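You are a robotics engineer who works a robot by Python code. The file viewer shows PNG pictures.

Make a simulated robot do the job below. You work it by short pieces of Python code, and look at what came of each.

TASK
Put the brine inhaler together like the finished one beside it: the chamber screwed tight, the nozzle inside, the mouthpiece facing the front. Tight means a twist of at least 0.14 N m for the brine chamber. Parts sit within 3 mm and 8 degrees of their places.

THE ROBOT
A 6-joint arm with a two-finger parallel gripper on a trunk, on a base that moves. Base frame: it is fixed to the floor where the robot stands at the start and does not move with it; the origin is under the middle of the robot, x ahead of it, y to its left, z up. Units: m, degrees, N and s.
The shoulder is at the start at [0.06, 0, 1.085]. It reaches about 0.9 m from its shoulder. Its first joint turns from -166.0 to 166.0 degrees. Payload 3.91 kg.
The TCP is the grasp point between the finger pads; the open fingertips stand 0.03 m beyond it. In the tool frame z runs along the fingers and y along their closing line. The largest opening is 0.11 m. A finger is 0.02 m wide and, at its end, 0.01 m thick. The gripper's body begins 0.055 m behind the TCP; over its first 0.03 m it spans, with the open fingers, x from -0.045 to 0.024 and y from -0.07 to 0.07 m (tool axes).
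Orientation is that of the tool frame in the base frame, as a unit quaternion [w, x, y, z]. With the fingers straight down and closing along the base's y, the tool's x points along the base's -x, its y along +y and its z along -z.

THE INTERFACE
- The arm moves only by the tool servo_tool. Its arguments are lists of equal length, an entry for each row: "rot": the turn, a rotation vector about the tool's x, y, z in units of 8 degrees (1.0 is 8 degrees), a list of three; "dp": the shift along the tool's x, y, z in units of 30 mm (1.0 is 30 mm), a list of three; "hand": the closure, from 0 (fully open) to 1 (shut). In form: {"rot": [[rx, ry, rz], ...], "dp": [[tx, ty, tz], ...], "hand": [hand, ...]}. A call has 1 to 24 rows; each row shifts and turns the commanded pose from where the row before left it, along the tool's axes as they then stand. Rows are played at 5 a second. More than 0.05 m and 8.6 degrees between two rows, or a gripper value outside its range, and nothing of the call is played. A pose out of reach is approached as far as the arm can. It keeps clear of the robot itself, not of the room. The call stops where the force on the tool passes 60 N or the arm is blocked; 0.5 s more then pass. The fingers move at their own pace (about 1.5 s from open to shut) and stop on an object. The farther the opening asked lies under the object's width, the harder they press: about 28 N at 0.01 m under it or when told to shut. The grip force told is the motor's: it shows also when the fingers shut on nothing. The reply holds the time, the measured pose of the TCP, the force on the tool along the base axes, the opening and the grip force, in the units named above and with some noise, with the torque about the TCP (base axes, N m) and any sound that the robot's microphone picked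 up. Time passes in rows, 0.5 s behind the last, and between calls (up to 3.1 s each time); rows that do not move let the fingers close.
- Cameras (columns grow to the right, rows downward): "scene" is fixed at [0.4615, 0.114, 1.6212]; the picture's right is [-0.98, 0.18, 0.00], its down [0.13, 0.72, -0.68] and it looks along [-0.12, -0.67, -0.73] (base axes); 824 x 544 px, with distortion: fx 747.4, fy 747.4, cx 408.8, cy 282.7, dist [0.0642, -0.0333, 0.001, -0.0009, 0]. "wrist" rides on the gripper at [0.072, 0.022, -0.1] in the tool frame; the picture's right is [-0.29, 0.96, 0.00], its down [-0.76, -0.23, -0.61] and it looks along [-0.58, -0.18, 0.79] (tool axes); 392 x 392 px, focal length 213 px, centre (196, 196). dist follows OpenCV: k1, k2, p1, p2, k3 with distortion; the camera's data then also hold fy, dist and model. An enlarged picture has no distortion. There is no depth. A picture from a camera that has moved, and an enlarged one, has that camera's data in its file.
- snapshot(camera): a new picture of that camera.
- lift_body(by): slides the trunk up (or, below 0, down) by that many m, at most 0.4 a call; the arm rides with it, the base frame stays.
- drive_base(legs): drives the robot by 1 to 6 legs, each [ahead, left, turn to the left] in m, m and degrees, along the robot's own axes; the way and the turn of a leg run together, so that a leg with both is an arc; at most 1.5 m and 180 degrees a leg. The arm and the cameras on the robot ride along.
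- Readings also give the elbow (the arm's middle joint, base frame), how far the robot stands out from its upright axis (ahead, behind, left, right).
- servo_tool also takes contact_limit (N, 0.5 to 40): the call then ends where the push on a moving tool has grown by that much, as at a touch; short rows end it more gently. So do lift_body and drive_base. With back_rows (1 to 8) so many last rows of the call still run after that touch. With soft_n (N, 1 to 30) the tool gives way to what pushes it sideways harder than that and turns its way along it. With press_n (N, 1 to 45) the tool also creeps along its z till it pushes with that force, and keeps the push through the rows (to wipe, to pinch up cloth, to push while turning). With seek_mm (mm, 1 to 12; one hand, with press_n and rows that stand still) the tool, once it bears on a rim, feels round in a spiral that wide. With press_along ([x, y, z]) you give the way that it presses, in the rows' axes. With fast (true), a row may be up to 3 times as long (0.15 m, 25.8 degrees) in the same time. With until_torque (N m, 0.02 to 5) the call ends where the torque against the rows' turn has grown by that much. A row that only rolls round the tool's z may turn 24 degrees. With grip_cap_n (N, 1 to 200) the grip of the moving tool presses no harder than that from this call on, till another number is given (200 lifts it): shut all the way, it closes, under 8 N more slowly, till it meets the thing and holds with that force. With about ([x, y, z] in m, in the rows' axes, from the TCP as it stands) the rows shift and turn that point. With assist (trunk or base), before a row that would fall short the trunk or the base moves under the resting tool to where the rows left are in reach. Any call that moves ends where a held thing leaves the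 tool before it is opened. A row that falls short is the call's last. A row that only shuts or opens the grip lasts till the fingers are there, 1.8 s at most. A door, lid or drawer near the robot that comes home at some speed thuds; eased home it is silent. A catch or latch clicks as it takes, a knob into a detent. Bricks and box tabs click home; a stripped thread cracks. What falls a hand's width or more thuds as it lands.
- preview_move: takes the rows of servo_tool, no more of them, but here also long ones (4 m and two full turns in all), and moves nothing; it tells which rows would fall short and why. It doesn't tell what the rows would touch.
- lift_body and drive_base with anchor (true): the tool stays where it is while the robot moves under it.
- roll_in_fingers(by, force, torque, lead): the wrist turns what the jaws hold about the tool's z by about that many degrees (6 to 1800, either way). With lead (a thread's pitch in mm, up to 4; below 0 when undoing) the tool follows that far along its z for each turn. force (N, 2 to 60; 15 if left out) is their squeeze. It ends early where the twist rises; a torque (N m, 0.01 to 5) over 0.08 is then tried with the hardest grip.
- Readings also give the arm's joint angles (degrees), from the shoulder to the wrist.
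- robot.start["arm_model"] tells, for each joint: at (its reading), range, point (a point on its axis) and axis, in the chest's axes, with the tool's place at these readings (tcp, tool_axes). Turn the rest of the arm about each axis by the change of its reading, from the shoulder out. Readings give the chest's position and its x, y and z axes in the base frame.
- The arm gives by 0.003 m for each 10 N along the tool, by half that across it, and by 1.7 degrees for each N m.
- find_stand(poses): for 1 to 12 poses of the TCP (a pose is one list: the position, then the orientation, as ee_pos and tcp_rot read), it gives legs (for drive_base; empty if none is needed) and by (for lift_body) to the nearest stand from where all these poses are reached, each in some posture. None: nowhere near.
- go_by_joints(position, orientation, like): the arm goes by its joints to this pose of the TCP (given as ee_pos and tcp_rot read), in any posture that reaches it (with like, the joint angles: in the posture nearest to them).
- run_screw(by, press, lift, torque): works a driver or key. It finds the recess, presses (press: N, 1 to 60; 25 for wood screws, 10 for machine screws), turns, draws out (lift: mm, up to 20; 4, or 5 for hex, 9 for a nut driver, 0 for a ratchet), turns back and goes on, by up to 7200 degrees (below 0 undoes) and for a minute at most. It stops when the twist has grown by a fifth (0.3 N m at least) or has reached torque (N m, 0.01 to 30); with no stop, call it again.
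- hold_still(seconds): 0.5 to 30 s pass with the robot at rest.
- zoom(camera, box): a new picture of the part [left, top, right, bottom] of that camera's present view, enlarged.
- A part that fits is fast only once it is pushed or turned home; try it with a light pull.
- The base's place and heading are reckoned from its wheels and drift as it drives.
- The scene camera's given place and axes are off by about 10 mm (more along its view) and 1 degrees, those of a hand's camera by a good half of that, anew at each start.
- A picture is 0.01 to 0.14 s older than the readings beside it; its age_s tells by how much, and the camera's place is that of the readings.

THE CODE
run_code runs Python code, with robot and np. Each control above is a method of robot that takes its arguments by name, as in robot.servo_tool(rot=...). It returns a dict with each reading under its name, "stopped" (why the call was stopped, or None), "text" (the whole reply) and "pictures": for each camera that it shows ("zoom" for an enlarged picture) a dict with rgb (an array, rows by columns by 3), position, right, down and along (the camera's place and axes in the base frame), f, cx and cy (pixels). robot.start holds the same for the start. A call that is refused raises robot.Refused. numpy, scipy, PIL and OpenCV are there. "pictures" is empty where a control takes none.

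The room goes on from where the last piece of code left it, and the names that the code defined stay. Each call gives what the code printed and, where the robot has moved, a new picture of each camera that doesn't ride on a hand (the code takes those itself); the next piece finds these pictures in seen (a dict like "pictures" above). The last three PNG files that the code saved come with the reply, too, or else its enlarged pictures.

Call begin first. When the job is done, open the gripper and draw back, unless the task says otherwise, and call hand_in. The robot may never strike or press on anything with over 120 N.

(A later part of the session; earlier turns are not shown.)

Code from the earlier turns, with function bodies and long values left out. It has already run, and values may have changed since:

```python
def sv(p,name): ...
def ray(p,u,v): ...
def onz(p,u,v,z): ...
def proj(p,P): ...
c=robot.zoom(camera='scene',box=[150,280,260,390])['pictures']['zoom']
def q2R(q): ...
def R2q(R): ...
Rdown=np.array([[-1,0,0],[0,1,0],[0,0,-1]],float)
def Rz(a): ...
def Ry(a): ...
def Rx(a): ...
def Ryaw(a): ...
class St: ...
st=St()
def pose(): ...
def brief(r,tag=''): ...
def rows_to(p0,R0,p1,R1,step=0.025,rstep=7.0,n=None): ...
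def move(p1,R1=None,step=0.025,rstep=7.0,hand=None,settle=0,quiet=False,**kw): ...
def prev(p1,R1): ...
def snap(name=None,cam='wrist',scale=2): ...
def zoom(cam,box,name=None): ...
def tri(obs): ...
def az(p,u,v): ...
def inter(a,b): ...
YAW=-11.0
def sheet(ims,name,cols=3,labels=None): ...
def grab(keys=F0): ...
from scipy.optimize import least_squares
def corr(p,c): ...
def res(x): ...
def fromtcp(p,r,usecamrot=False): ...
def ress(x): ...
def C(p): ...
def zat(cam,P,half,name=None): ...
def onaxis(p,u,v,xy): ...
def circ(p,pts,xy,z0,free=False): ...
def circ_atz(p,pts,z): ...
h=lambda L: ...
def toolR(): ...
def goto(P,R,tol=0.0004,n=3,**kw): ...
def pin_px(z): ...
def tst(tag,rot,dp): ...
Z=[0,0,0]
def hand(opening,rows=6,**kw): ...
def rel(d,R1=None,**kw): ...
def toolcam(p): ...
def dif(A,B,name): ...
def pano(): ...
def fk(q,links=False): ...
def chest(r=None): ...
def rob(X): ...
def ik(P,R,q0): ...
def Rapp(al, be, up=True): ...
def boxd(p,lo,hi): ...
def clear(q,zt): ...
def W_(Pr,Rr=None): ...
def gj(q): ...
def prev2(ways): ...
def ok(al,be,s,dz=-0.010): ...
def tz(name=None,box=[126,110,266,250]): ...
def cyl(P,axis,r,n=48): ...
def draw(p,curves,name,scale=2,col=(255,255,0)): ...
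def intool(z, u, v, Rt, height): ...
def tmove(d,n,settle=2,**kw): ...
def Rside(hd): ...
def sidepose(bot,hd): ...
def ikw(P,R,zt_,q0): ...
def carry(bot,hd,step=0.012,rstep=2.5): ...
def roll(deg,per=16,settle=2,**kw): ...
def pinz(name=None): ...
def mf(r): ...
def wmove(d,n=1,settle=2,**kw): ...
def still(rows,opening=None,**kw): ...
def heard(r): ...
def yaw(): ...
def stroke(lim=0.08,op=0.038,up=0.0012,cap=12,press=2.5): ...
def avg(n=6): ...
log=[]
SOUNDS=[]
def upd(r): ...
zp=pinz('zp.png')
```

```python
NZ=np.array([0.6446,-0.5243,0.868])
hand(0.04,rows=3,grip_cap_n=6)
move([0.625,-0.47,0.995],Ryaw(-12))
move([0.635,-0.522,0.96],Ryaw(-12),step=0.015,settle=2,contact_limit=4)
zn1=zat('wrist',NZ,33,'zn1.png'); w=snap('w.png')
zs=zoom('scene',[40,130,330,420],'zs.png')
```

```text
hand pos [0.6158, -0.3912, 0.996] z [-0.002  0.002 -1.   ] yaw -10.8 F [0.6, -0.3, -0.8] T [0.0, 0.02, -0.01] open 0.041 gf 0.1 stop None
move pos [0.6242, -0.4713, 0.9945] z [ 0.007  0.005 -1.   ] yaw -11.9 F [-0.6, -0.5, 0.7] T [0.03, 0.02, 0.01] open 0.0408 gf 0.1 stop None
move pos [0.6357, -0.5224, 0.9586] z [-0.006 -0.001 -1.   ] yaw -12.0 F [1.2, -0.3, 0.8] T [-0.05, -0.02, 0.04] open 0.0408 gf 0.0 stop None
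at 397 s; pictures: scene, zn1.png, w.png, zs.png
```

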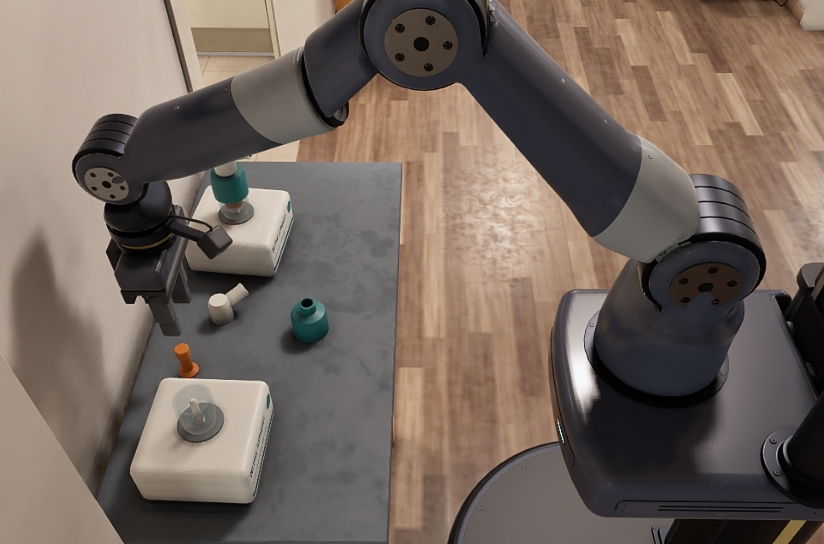

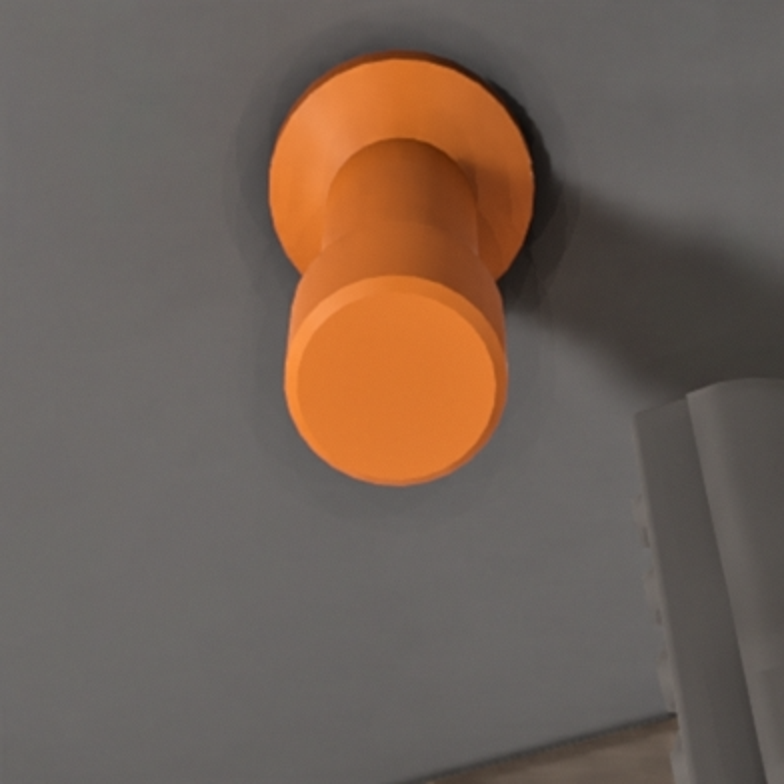

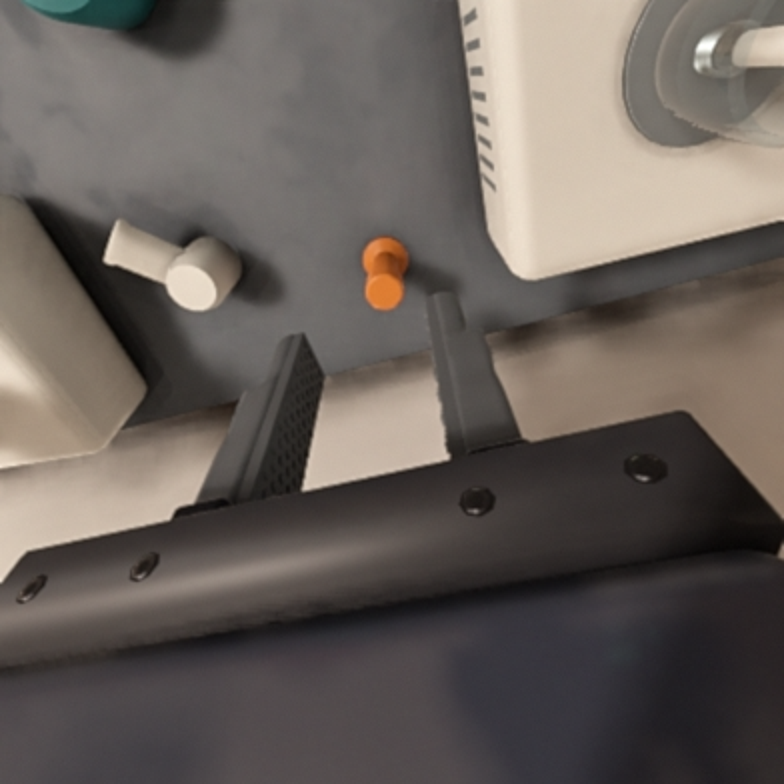

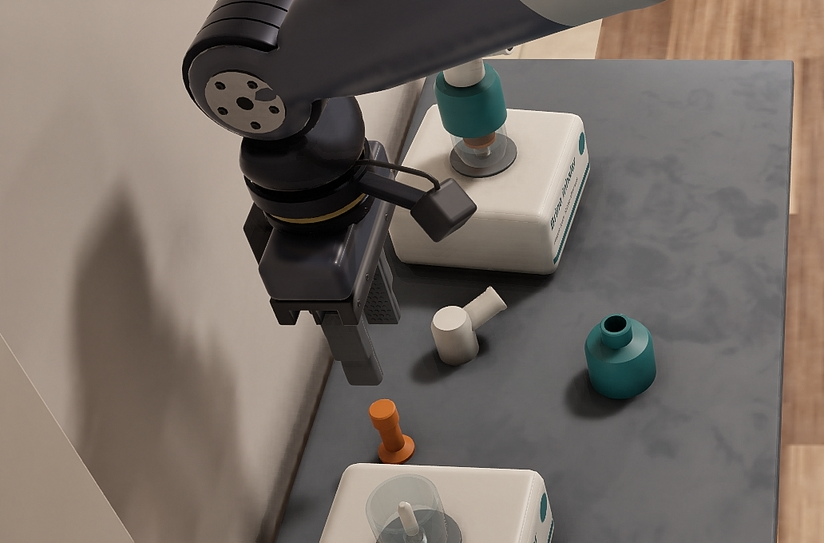

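```python
X=onz(C(zn1),396/2,387/2,0.868); print(X)
X2,e=tri([(C(zn1),396/2,387/2),(C(c),295,337)]); print(X2,e)
NZ[:2]=(X[:2]+NZ[:2])/2
move([NZ[0],NZ[1],0.92],Ryaw(-12),step=0.01,settle=0,contact_limit=3)
move([NZ[0],NZ[1],0.8835],Ryaw(-12),step=0.008,settle=2,contact_limit=3)
BX3=[157,140,223,206]
zn2=tz('zn2.png',box=BX3)
zs=zat('scene',NZ,33,'zs.png')
print(proj(toolcam(zn2),[0,0,0.0155])*2)
```

```text
[ 0.64485049 -0.52377455  0.868     ]
[ 0.64467756 -0.52361768  0.86891697] [0.0002, 0.0002]
move pos [0.6429, -0.5244, 0.9216] z [-0.001 -0.006 -1.   ] yaw -11.9 F [0.0, -0.3, -0.9] T [-0.01, -0.01, -0.04] open 0.0408 gf 0.0 stop None
move pos [0.6456, -0.523, 0.8844] z [ 0.     0.002 -1.   ] yaw -11.9 F [0.2, 0.1, -0.9] T [-0.02, 0.01, 0.0] open 0.0408 gf 0.0 stop None
[341.53732275 476.52033253]
at 402 s; pictures: scene, zn2.png, zs.png
```

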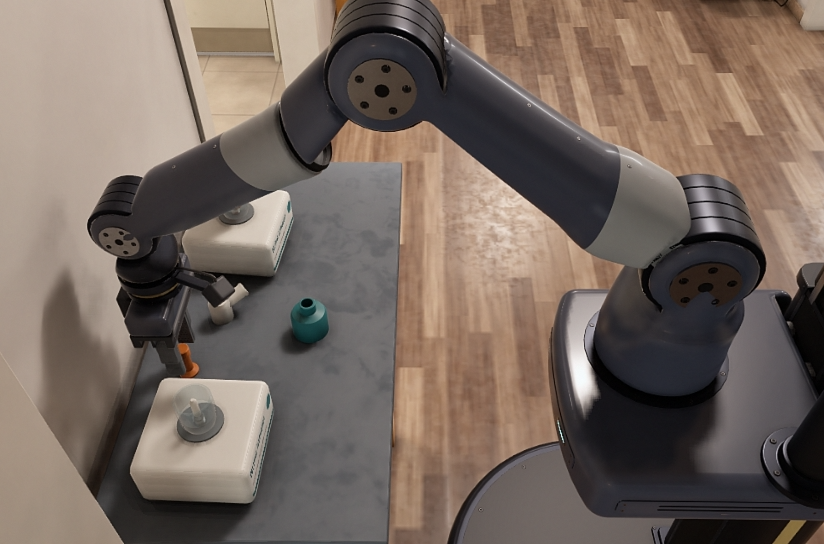

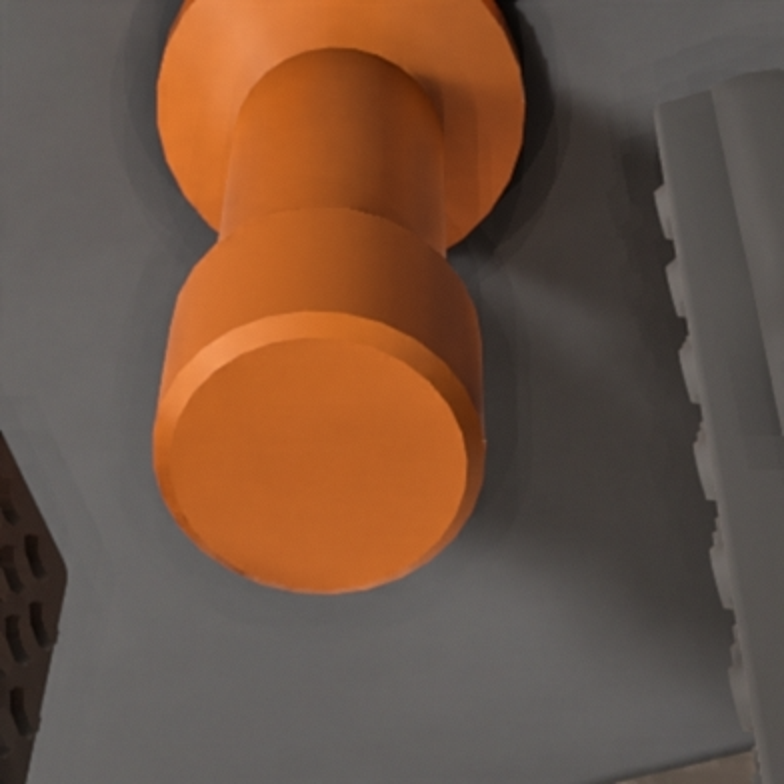

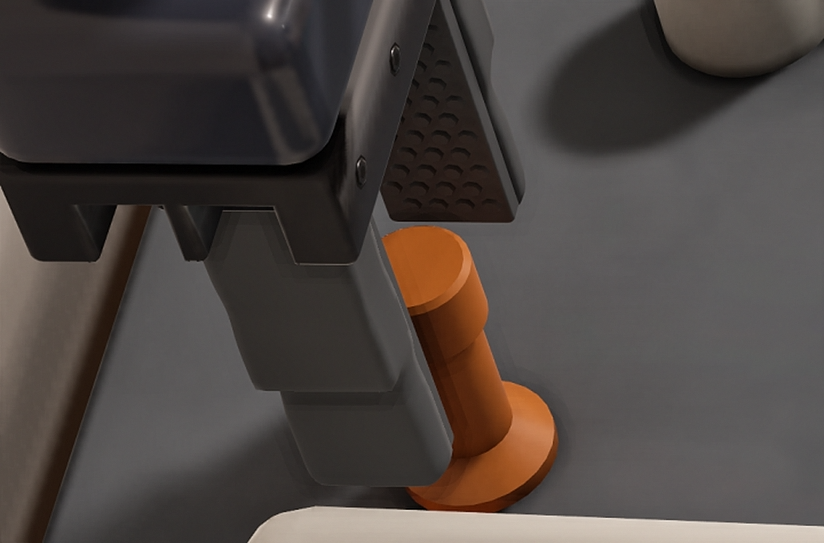

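```python
p0,R0=pose(); t_=intool(zn2,319/2,464/2,R0,0.8683-p0[2]); print(t_)
AXOFF=np.array([-0.0003,-0.0004,0])   # where the roll axis appears in the calibrated tool frame
tmove([t_[0]-AXOFF[0],t_[1]-AXOFF[1],0.001],1)
hand(0.024,rows=4,grip_cap_n=6)
hand(0.0165,rows=5); a1=tz(box=BX3); zg=pose()[0][2]
r=wmove([0,0,0.005],2,settle=3); a2=tz(box=BX3)
r=upd(robot.hold_still(seconds=1.5)); brief(r); a3=tz(box=BX3)
sheet([z['rgb'] for z in (a1,a2,a3)],'sh.png',3)
```

```text
[ 0.00075921 -0.00104746  0.01609811]
t pos [0.6451, -0.5218, 0.8826] z [ 0.     0.002 -1.   ] yaw -11.9 F [0.7, -0.3, 0.3] T [-0.01, 0.02, 0.02] open 0.0408 gf 0.0 stop None
hand pos [0.6446, -0.5237, 0.8825] z [ 0.002 -0.    -1.   ] yaw -11.9 F [1.5, 0.0, 0.9] T [0.01, 0.0, 0.02] open 0.0251 gf 0.1 stop None
hand pos [0.6451, -0.5241, 0.8826] z [-0.002  0.002 -1.   ] yaw -11.9 F [-0.2, 0.9, 0.3] T [-0.01, -0.05, 0.0] open 0.0178 gf 3.8 stop None
t pos [0.6444, -0.5222, 0.8871] z [-0.002  0.002 -1.   ] yaw -11.9 F [-0.1, -0.8, 0.3] T [0.01, -0.02, 0.01] open 0.0178 gf 3.6 stop None
 pos [0.6444, -0.5222, 0.8871] z [-0.002  0.002 -1.   ] yaw -11.9 F [-0.1, 0.2, 0.1] T [0.01, -0.01, 0.01] open 0.0178 gf 4.0 stop None
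at 409 s; pictures: scene, sh.png
```

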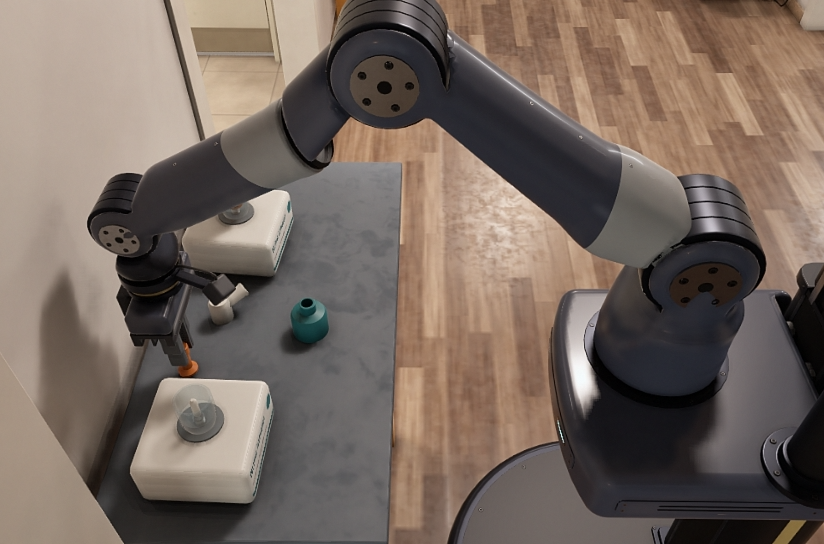

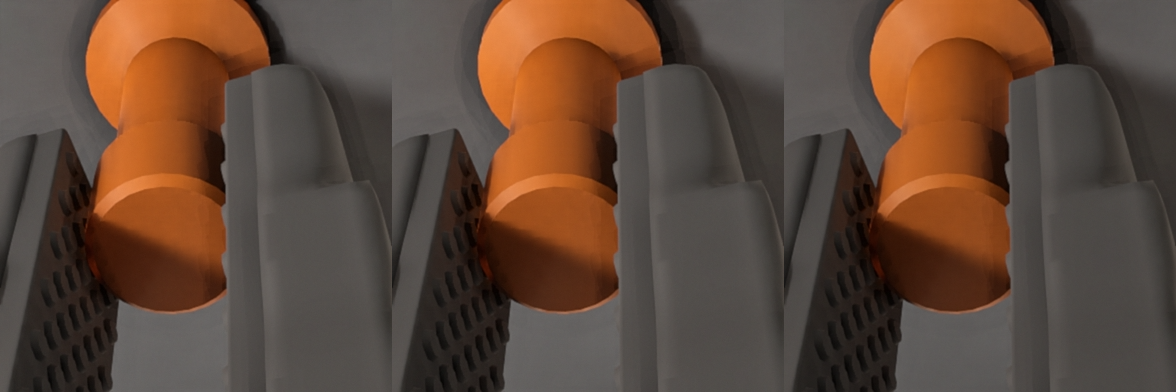

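```python
r=move([0.64,-0.522,0.94],Ryaw(-12),step=0.01)
if not r['stopped']: r=move([0.63,-0.50,1.012],Ryaw(-12),step=0.01)
if not r['stopped']: r=move([0.6158,-0.3918,1.010],Ryaw(-12),step=0.01,settle=2)
BX4=[157,110,223,176]
zt=tz('zt.png',box=BX4); a1=tz('a1.png',box=BX3)
zs=zat('scene',[0.616,-0.392,0.945],33,'zs.png')
```

```text
move pos [0.6416, -0.525, 0.9411] z [-0.002  0.002 -1.   ] yaw -11.9 F [0.1, -0.2, 0.0] T [-0.01, -0.02, -0.01] open 0.0178 gf 3.0 stop None
move pos [0.6254, -0.4985, 1.0119] z [ 0.006 -0.003 -1.   ] yaw -12.1 F [-0.9, 0.2, 0.8] T [-0.01, 0.0, -0.01] open 0.0178 gf 3.6 stop None
move pos [0.6178, -0.3902, 1.0103] z [ 0.006 -0.003 -1.   ] yaw -12.1 F [0.2, 0.1, 0.0] T [0.01, 0.0, 0.01] open 0.0178 gf 4.1 stop None
at 415 s; pictures: scene, zt.png, a1.png, zs.png
```

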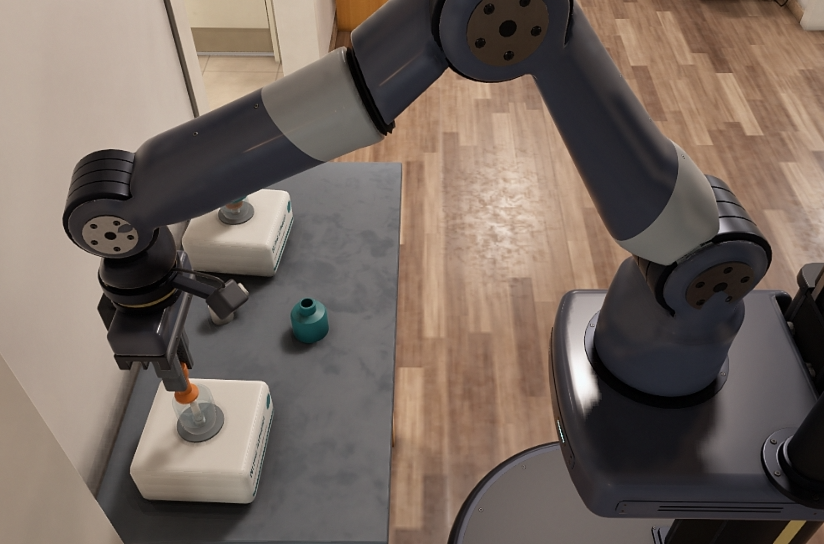

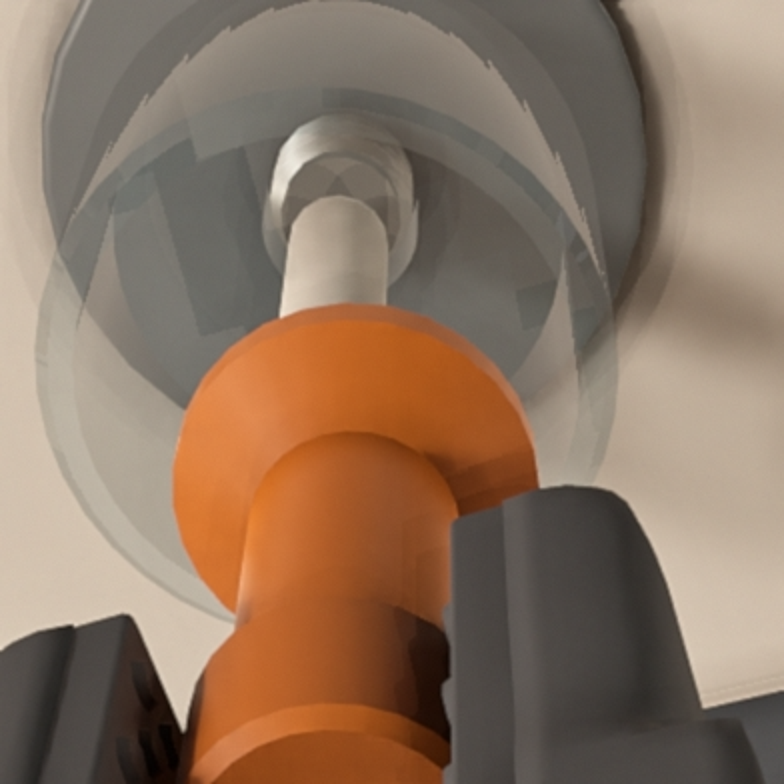

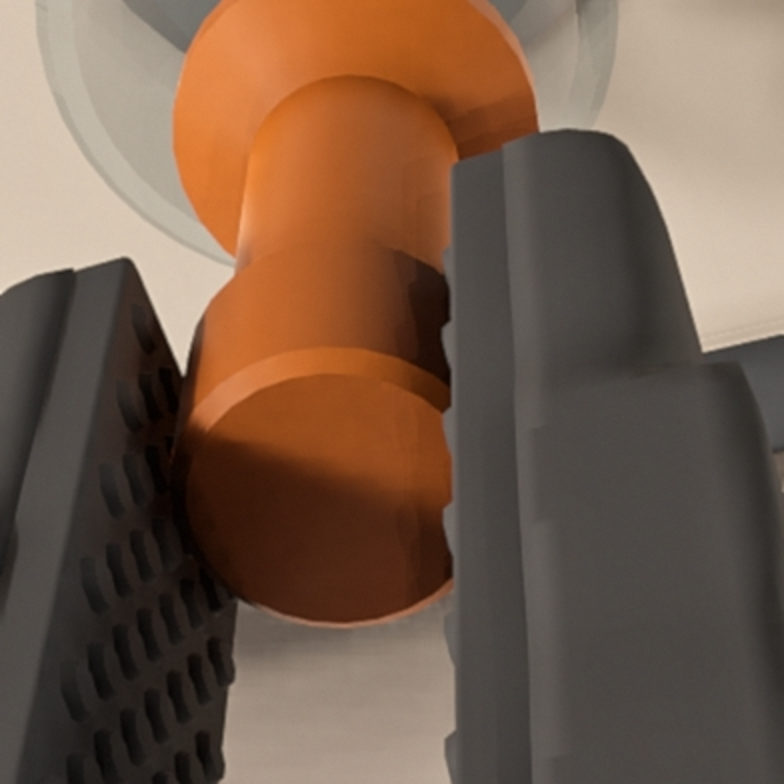

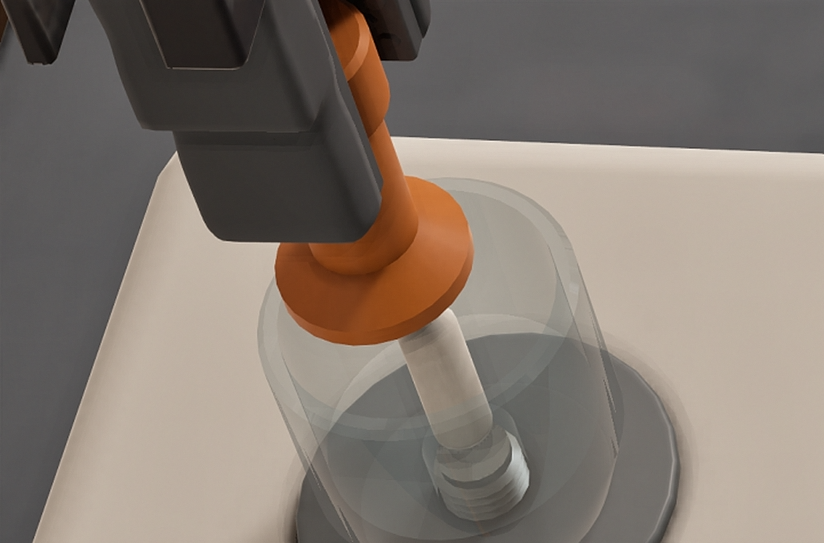

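```python
p0,R0=pose(); zf=p0[2]-0.063+0.003
fw=h([(175,480),(195,400),(260,338),(350,316),(440,335),(510,400),(537,480),(200,570)])
rw=h([(37,370),(618,340),(330,88),(130,555),(120,165),(540,175),(600,470)])
fs=[(276,265),(290,303),(350,333),(430,310),(473,240),(450,195)]
rs=[(258,330),(580,275),(455,178),(540,205)]
def circ2(obs,x0):
    def f(x): return [np.linalg.norm(onz(p,u,v,x[2])[:2]-x[:2])-x[3] for p,pts in obs for u,v in pts]
    s=least_squares(f,x0,x_scale=0.001); return np.round(s.x,4),round(np.abs(s.fun).max(),4)
print('foot',circ_atz(C(zt),fw,zf),circ_atz(C(zs),fs,zf),circ2([(C(zt),fw),(C(zs),fs)],[0.616,-0.392,zf,0.012]))
print('rim',circ_atz(C(zt),rw,0.9365),circ_atz(C(zs),rs,0.9365),circ2([(C(zt),rw),(C(zs),rs)],[0.616,-0.392,0.9365,0.021]))
```

```text
foot (array([ 0.6184, -0.3916]), np.float64(0.0124), np.float64(0.0001)) (array([ 0.619 , -0.3916]), np.float64(0.0125), np.float64(0.0003)) (array([ 0.6189, -0.3918,  0.9499,  0.0125]), np.float64(0.0004))
rim (array([ 0.6156, -0.3925]), np.float64(0.0209), np.float64(0.0002)) (array([ 0.6162, -0.3921]), np.float64(0.021), np.float64(0.0)) (array([ 0.6163, -0.3928,  0.9352,  0.0211]), np.float64(0.0003))
at 415 s; pictures: none, as the robot has not moved
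```

```python
wmove([-0.0028,-0.0007,-0.007],2,settle=2,contact_limit=2.5)
zt=tz(box=BX4); zs=zat('scene',[0.616,-0.392,0.945],33)
p0,R0=pose(); zf=p0[2]-0.060
A=draw(C(zt),[cyl([0.6156,-0.3925,zf],[0,0,1],0.0124),cyl([0.6156,-0.3925,0.9365],[0,0,1],0.0209)],'zt.png',col=(0,255,0))
B=draw(C(zs),[cyl([0.6162,-0.3921,zf],[0,0,1],0.0125),cyl([0.6162,-0.3921,0.9365],[0,0,1],0.021)],'zs.png',scale=1,col=(0,255,0))
```

```text
t pos [0.6157, -0.3921, 1.002] z [ 0.004 -0.002 -1.   ] yaw -11.9 F [-0.6, -0.8, -0.9] T [-0.03, 0.02, -0.01] open 0.0178 gf 3.5 stop None
at 416 s; pictures: scene, zt.png, zs.png
```

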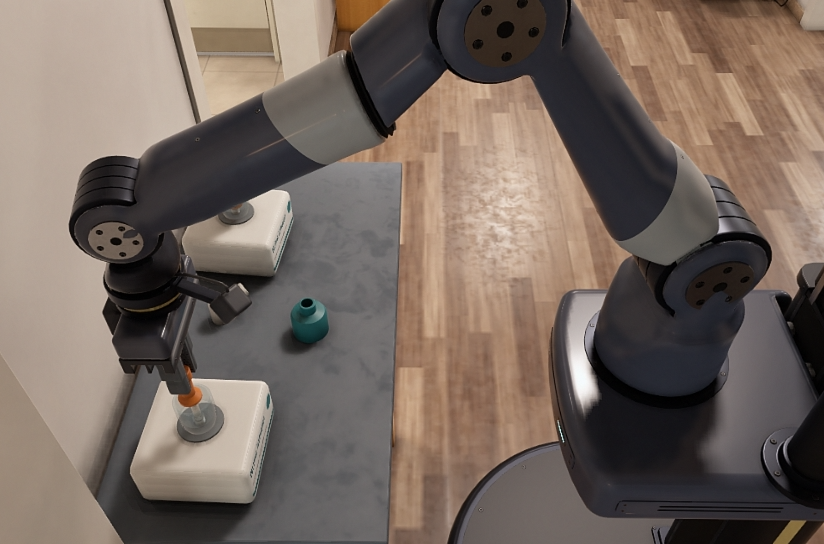

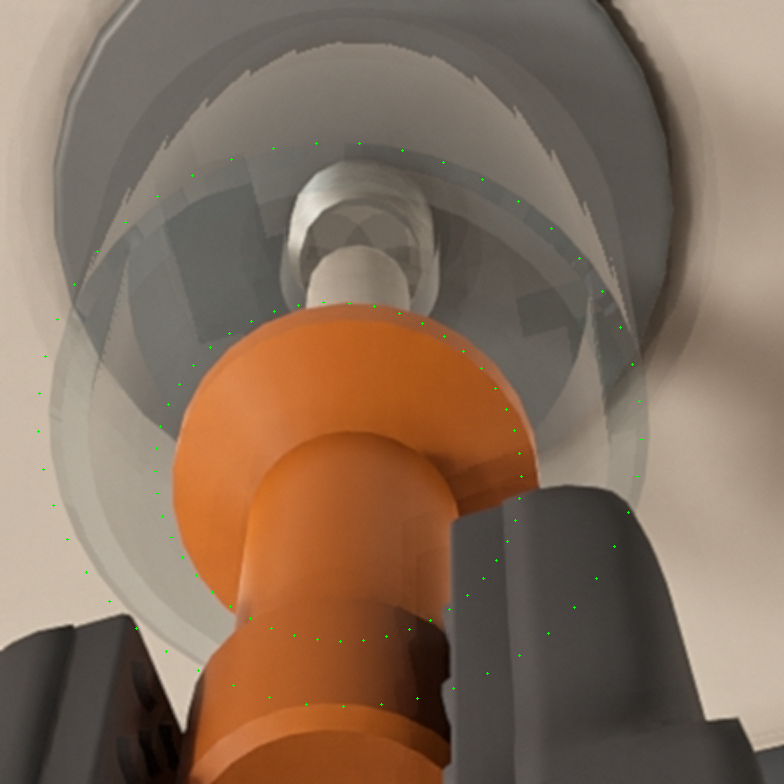

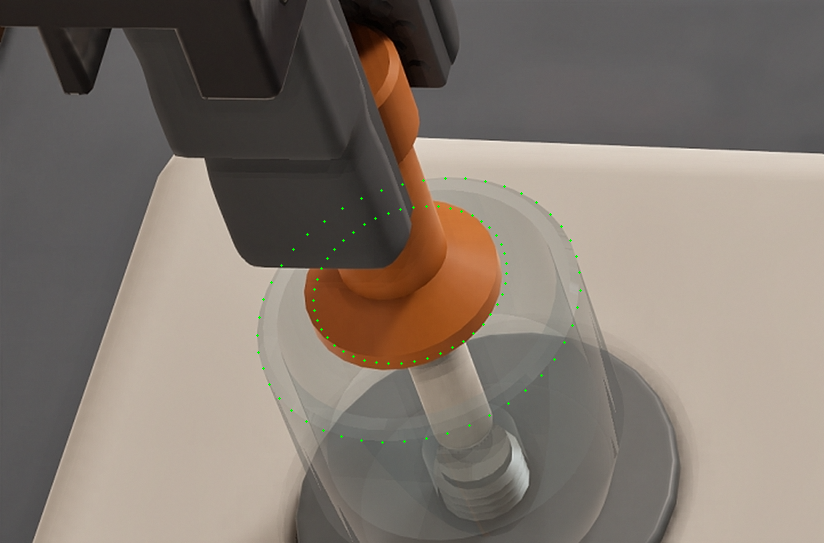

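```python
r=wmove([-0.0005,0,-0.002],1,settle=0)
r=wmove([0,0,-0.012],8,settle=3,contact_limit=2.5); print(mf(r))
if not r['stopped']:
    r=wmove([0,0,-0.020],14,settle=3,contact_limit=2.5); print(mf(r))
print(avg(3),pose()[0][2]-0.063)
zt=tz('zt.png',box=[140,120,240,220]); zs=zat('scene',[0.616,-0.392,0.925],33,'zs.png')
```

```text
t pos [0.6154, -0.3903, 0.9991] z [ 0.004 -0.002 -1.   ] yaw -11.9 F [0.0, 0.5, 0.9] T [0.0, -0.01, 0.0] open 0.0178 gf 3.0 stop None
t pos [0.6146, -0.3916, 0.9881] z [ 0.004 -0.002 -1.   ] yaw -11.9 F [-0.2, -0.1, 0.5] T [-0.03, -0.01, 0.04] open 0.0178 gf 3.4 stop None
[ 0.4  -0.1  -0.09]
t pos [0.6149, -0.3918, 0.9696] z [ 0.004 -0.002 -1.   ] yaw -11.9 F [0.3, 0.1, -0.2] T [0.0, 0.01, -0.01] open 0.0178 gf 3.6 stop stopped in row 17: the force on the tool changed by as much as was asked; the commanded pose now lies on the row's line, as far along as the tool got
[0.23 0.65 2.09]
(array([-0.5 ,  0.07, -0.17]), array([ 0.   ,  0.007, -0.007])) 0.9067000000000001
at 425 s; pictures: scene, zt.png, zs.png
```

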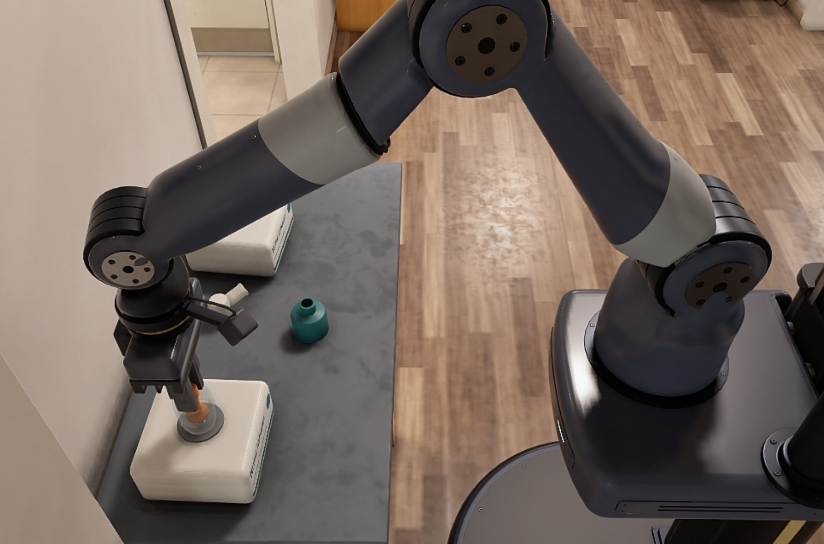

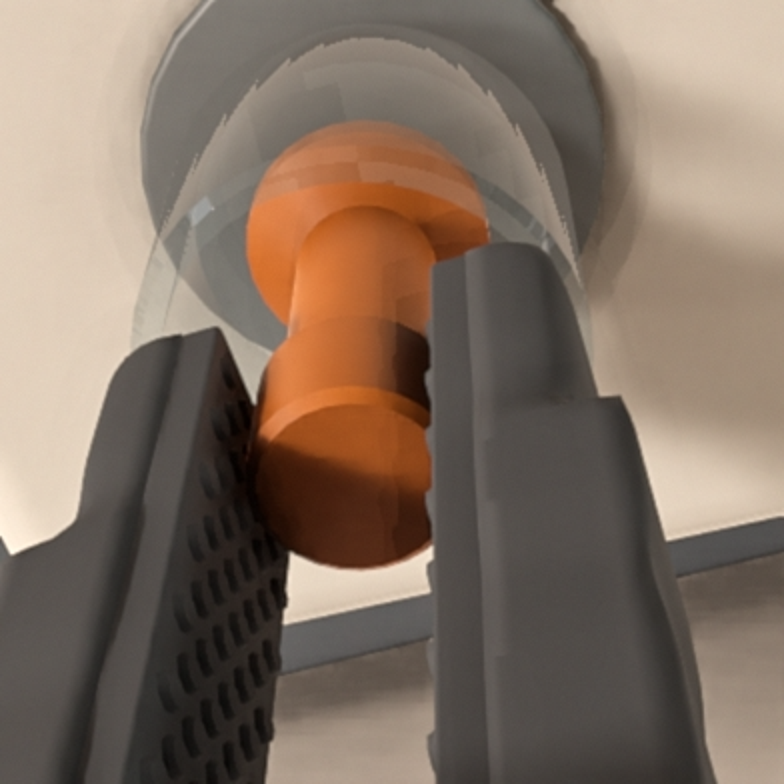

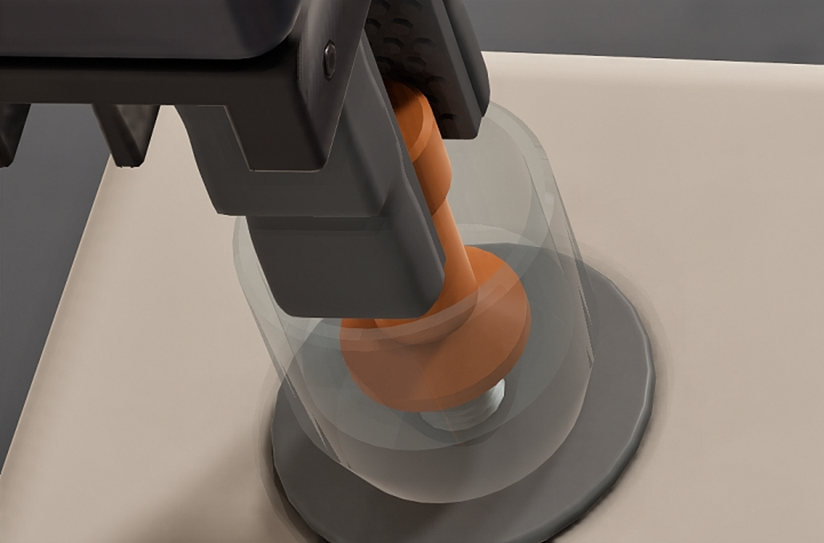

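```python
r=still(6,0.0130,grip_cap_n=9); brief(r)
for i in range(4):
    r=wmove([0,0,-0.0007],1,settle=4); print(mf(r))
    if mf(r)[2]>5.5: break
zs1=zat('scene',[0.616,-0.392,0.925],33)
for i in range(5):
    r=wmove([0,0,0.0008],1,settle=4); print(mf(r))
    if mf(r)[2]<0.8: break
zs2=zat('scene',[0.616,-0.392,0.925],33)
sheet([zs1['rgb'],zs2['rgb']],'sh.png',2)
```

```text
pos [0.6167, -0.3912, 0.9706] z [ 0.004 -0.002 -1.   ] yaw -11.9 F [-0.3, -0.1, -0.3] T [-0.03, -0.02, 0.02] open 0.017 gf 7.3 stop None
t pos [0.6167, -0.3915, 0.9703] z [ 0.004 -0.    -1.   ] yaw -11.9 F [0.9, 0.3, 1.8] T [-0.02, 0.01, -0.02] open 0.017 gf 7.2 stop None
[0.31 0.14 1.16]
t pos [0.6166, -0.3916, 0.9703] z [ 0.004 -0.    -1.   ] yaw -11.9 F [0.5, 2.0, 5.5] T [0.06, 0.04, 0.02] open 0.017 gf 7.3 stop None
[0.51 0.82 4.51]
t pos [0.6166, -0.3916, 0.9703] z [ 0.004 -0.    -1.   ] yaw -11.9 F [-0.1, 0.1, 5.0] T [0.07, 0.02, 0.01] open 0.017 gf 7.5 stop None
[0.41 0.88 4.12]
t pos [0.6167, -0.3914, 0.9703] z [ 0.004 -0.002 -1.   ] yaw -11.9 F [-0.3, -0.7, 6.5] T [-0.02, 0.01, 0.01] open 0.017 gf 7.7 stop None
[ 0.4 -0.9  6.2]
t pos [0.6167, -0.3916, 0.9703] z [ 0.004 -0.    -1.   ] yaw -11.9 F [1.2, 0.1, 4.2] T [0.04, -0.03, -0.01] open 0.017 gf 7.5 stop None
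[0.39 0.4  4.32]
t pos [0.6167, -0.3913, 0.9703] z [ 0.004 -0.002 -1.   ] yaw -11.9 F [0.1, -0.9, 2.1] T [-0.05, -0.02, 0.04] open 0.017 gf 7.1 stop None
[ 0.1  -0.89  2.34]
t pos [0.6167, -0.3912, 0.9703] z [ 0.004 -0.002 -1.   ] yaw -11.9 F [0.0, -0.3, 1.9] T [-0.02, -0.01, 0.0] open 0.017 gf 8.0 stop None
[ 0.01 -1.34  2.65]
t pos [0.6166, -0.3916, 0.9705] z [ 0.004 -0.002 -1.   ] yaw -11.9 F [0.0, -0.2, -0.3] T [0.01, -0.01, -0.02] open 0.017 gf 7.5 stop None
[ 0.1  -0.2  -0.24]
at 435 s; pictures: scene, sh.png
```

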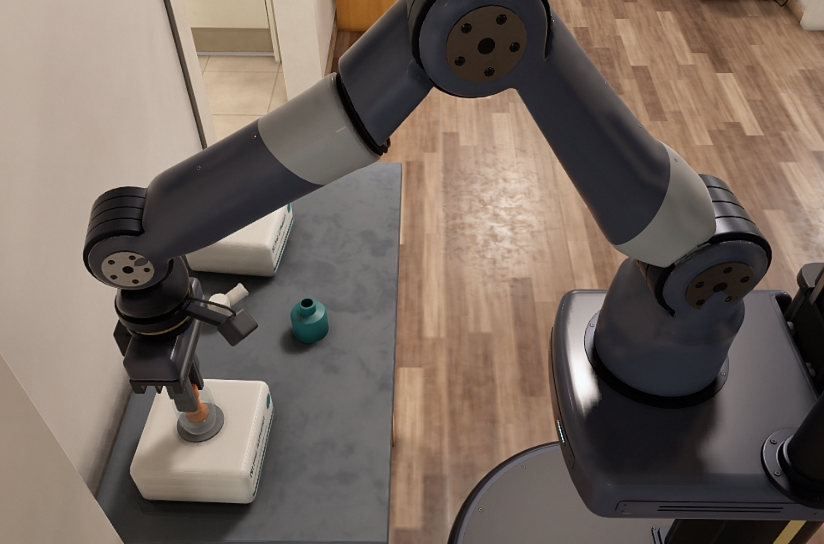

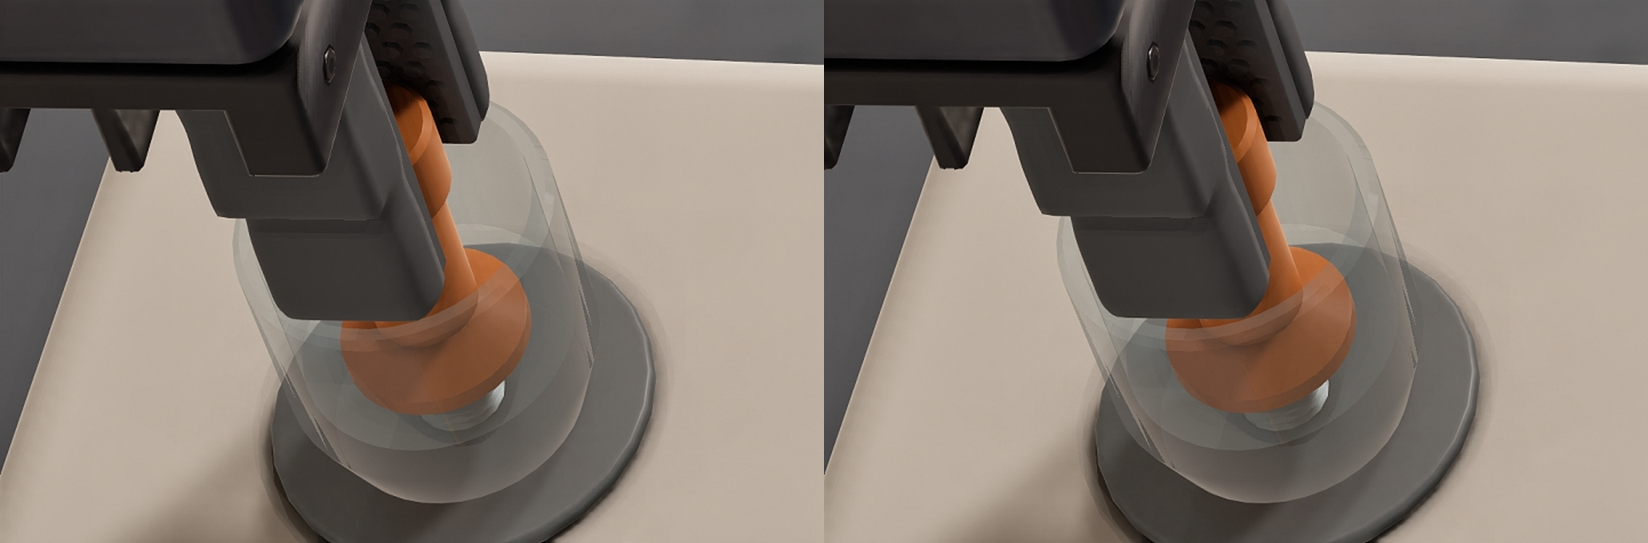

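```python
hand(0.04,rows=4)
wmove([0,0,0.05],4,settle=0)
move([0.53,-0.37,1.03],Rz(YAW)@Ry(-15)@Rdown)
P=[0.51,-0.335,0.995];R=Rz(YAW-18)@Ry(-38)@Rdown
t=prev(P,R); print(t)
if 'every' in t: move(P,R,settle=2)
zv=zat('wrist',[0.616,-0.392,0.922],45,'zv.png')
zp=pinz('zp.png')
```

```text
hand pos [0.6167, -0.391, 0.9706] z [ 0.002 -0.    -1.   ] yaw -11.9 F [-0.2, -0.1, -0.2] T [0.02, 0.0, -0.03] open 0.0401 gf 0.0 stop None
t pos [0.6154, -0.3914, 1.0211] z [ 0.002 -0.    -1.   ] yaw -11.9 F [-0.1, -0.1, -0.2] T [-0.01, 0.02, 0.0] open 0.0401 gf 0.0 stop None
move pos [0.5295, -0.37, 1.0299] z [ 0.254 -0.049 -0.966] yaw -11.1 F [-0.2, -0.2, 0.3] T [-0.02, 0.0, 0.0] open 0.0401 gf 0.1 stop None
every row is in reach
move pos [0.5099, -0.3343, 0.9929] z [ 0.542 -0.301 -0.784] yaw -29.2 F [0.0, -0.3, 1.1] T [-0.02, 0.01, 0.0] open 0.0401 gf 0.1 stop None
at 441 s; pictures: scene, zv.png, zp.png
```

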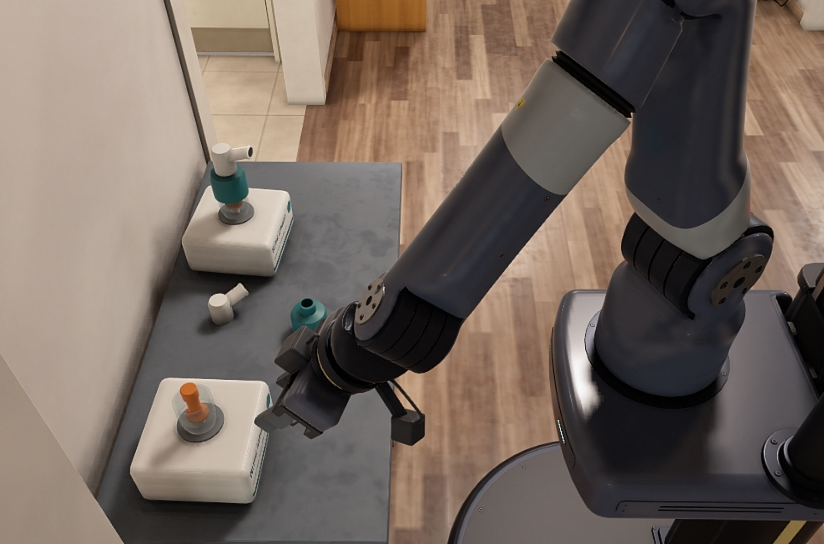

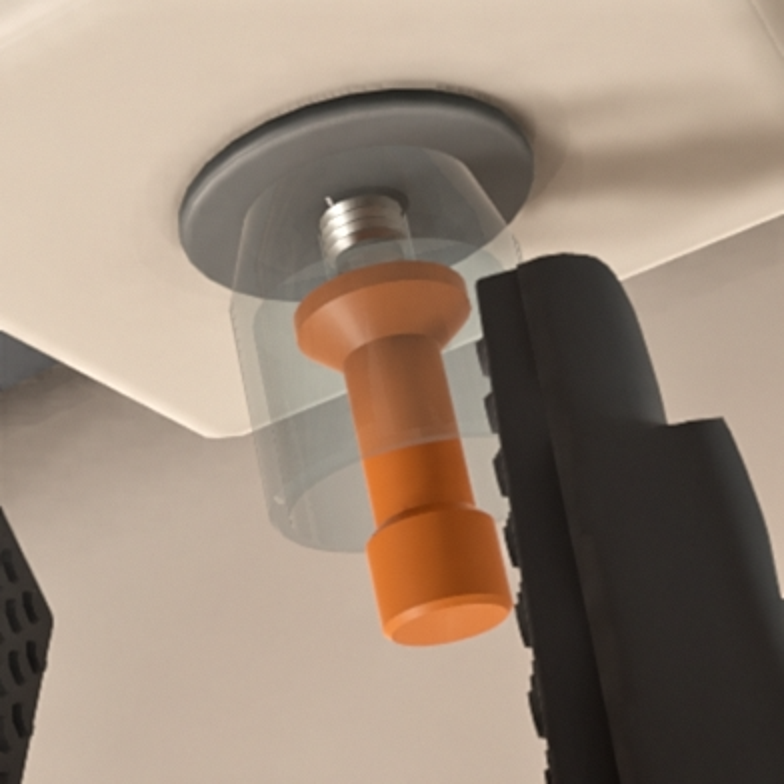

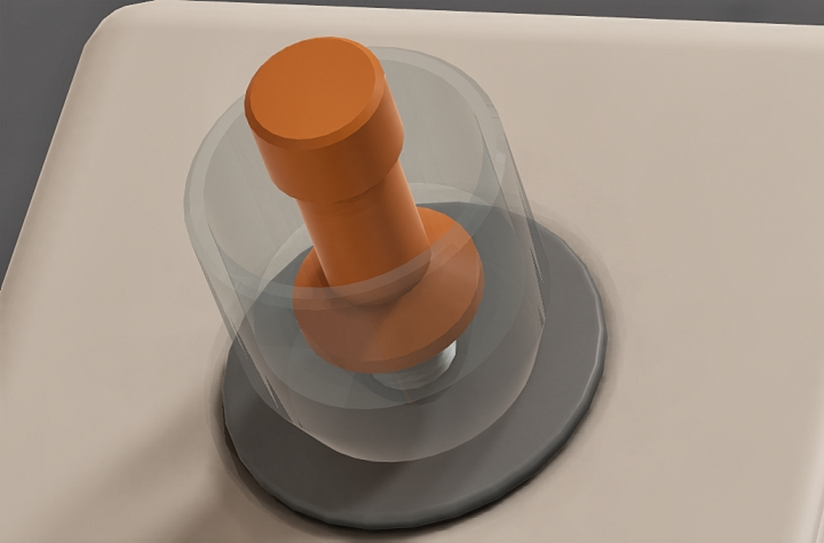

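```python
p=C(zv); ax=[0.6158,-0.392]
print('noz foot',circ(p,h([(297,310),(465,280),(350,270),(400,260),(440,263)]),ax,0.91))
print('chamber foot',circ(p,h([(245,215),(455,162),(300,165),(380,146),(420,147)]),ax,0.89))
print('disc',circ(p,h([(179,225),(534,165),(290,302),(220,283),(505,222)]),ax,0.89))
print('noz top',onaxis(C(zp),313,87,[0.6162,-0.3925]))
TC=np.array([0.4815,-0.5645,0.8745])
move([0.49,-0.45,1.02],Ryaw(-12),hand=1-0.075/0.11)
move([TC[0],TC[1],0.94],Ryaw(-12),settle=2)
ztc=zat('wrist',TC-[0,0,0.015],45,'ztc.png')
```

```text
noz foot (array([0.9084, 0.0129]), np.float64(0.0016))
chamber foot (array([0.8927, 0.0165]), np.float64(0.0007))
disc (array([0.8926, 0.0257]), np.float64(0.0011))
noz top (0.9563, 0.0)
move pos [0.4903, -0.4519, 1.0201] z [ 0.001  0.01  -1.   ] yaw -11.7 F [0.6, 0.0, -0.4] T [-0.02, 0.02, -0.02] open 0.075 gf 0.1 stop None
move pos [0.4811, -0.5631, 0.9426] z [-0.005 -0.006 -1.   ] yaw -12.2 F [0.0, 0.4, 1.1] T [-0.01, -0.02, 0.0] open 0.075 gf 0.1 stop None
at 445 s; pictures: scene, ztc.png
```

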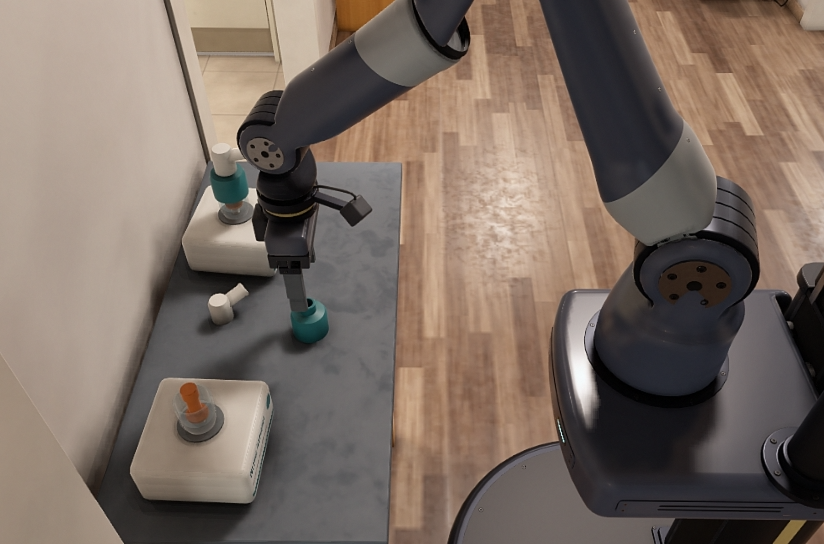

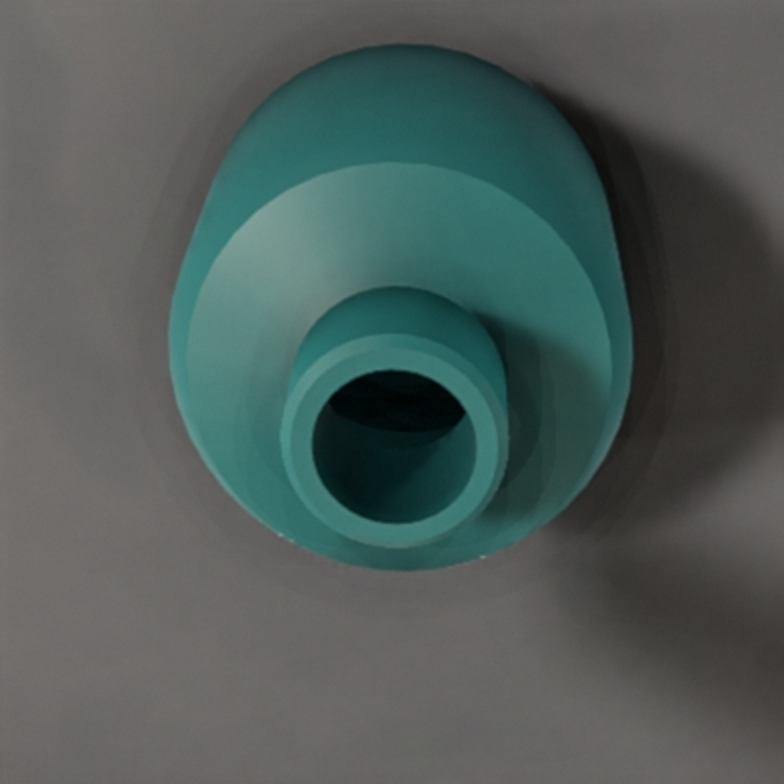

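```python
X=onz(C(ztc),394/2,446/2,0.8745); print(X); TC[:2]=(TC[:2]+X[:2])/2
move([TC[0],TC[1],0.90],Ryaw(-12),step=0.015)
move([TC[0],TC[1],0.859],Ryaw(-12),step=0.008,settle=2,contact_limit=3)
BX5=[120,130,260,270]
zt=tz('zt.png',box=BX5)
p0,R0=pose()
T=toolcam(zt); draw(T,[cyl(AXOFF+[0,0,p0[2]-0.8745],[0,0,1],0.0078),cyl(AXOFF+[0,0,p0[2]-0.8584],[0,0,1],0.0218),cyl(AXOFF+[0,0,p0[2]-0.8195],[0,0,1],0.0245)],'zt.png')
```

```text
[ 0.48130581 -0.56403115  0.8745    ]
move pos [0.4815, -0.565, 0.899] z [-0.001 -0.008 -1.   ] yaw -12.2 F [0.6, -0.1, -0.8] T [0.0, -0.03, -0.03] open 0.075 gf 0.2 stop None
move pos [0.4831, -0.5634, 0.8588] z [ 0.002  0.002 -1.   ] yaw -11.7 F [-0.3, -0.1, -0.7] T [-0.04, -0.01, -0.02] open 0.075 gf 0.0 stop None
at 448 s; pictures: scene, zt.png
```

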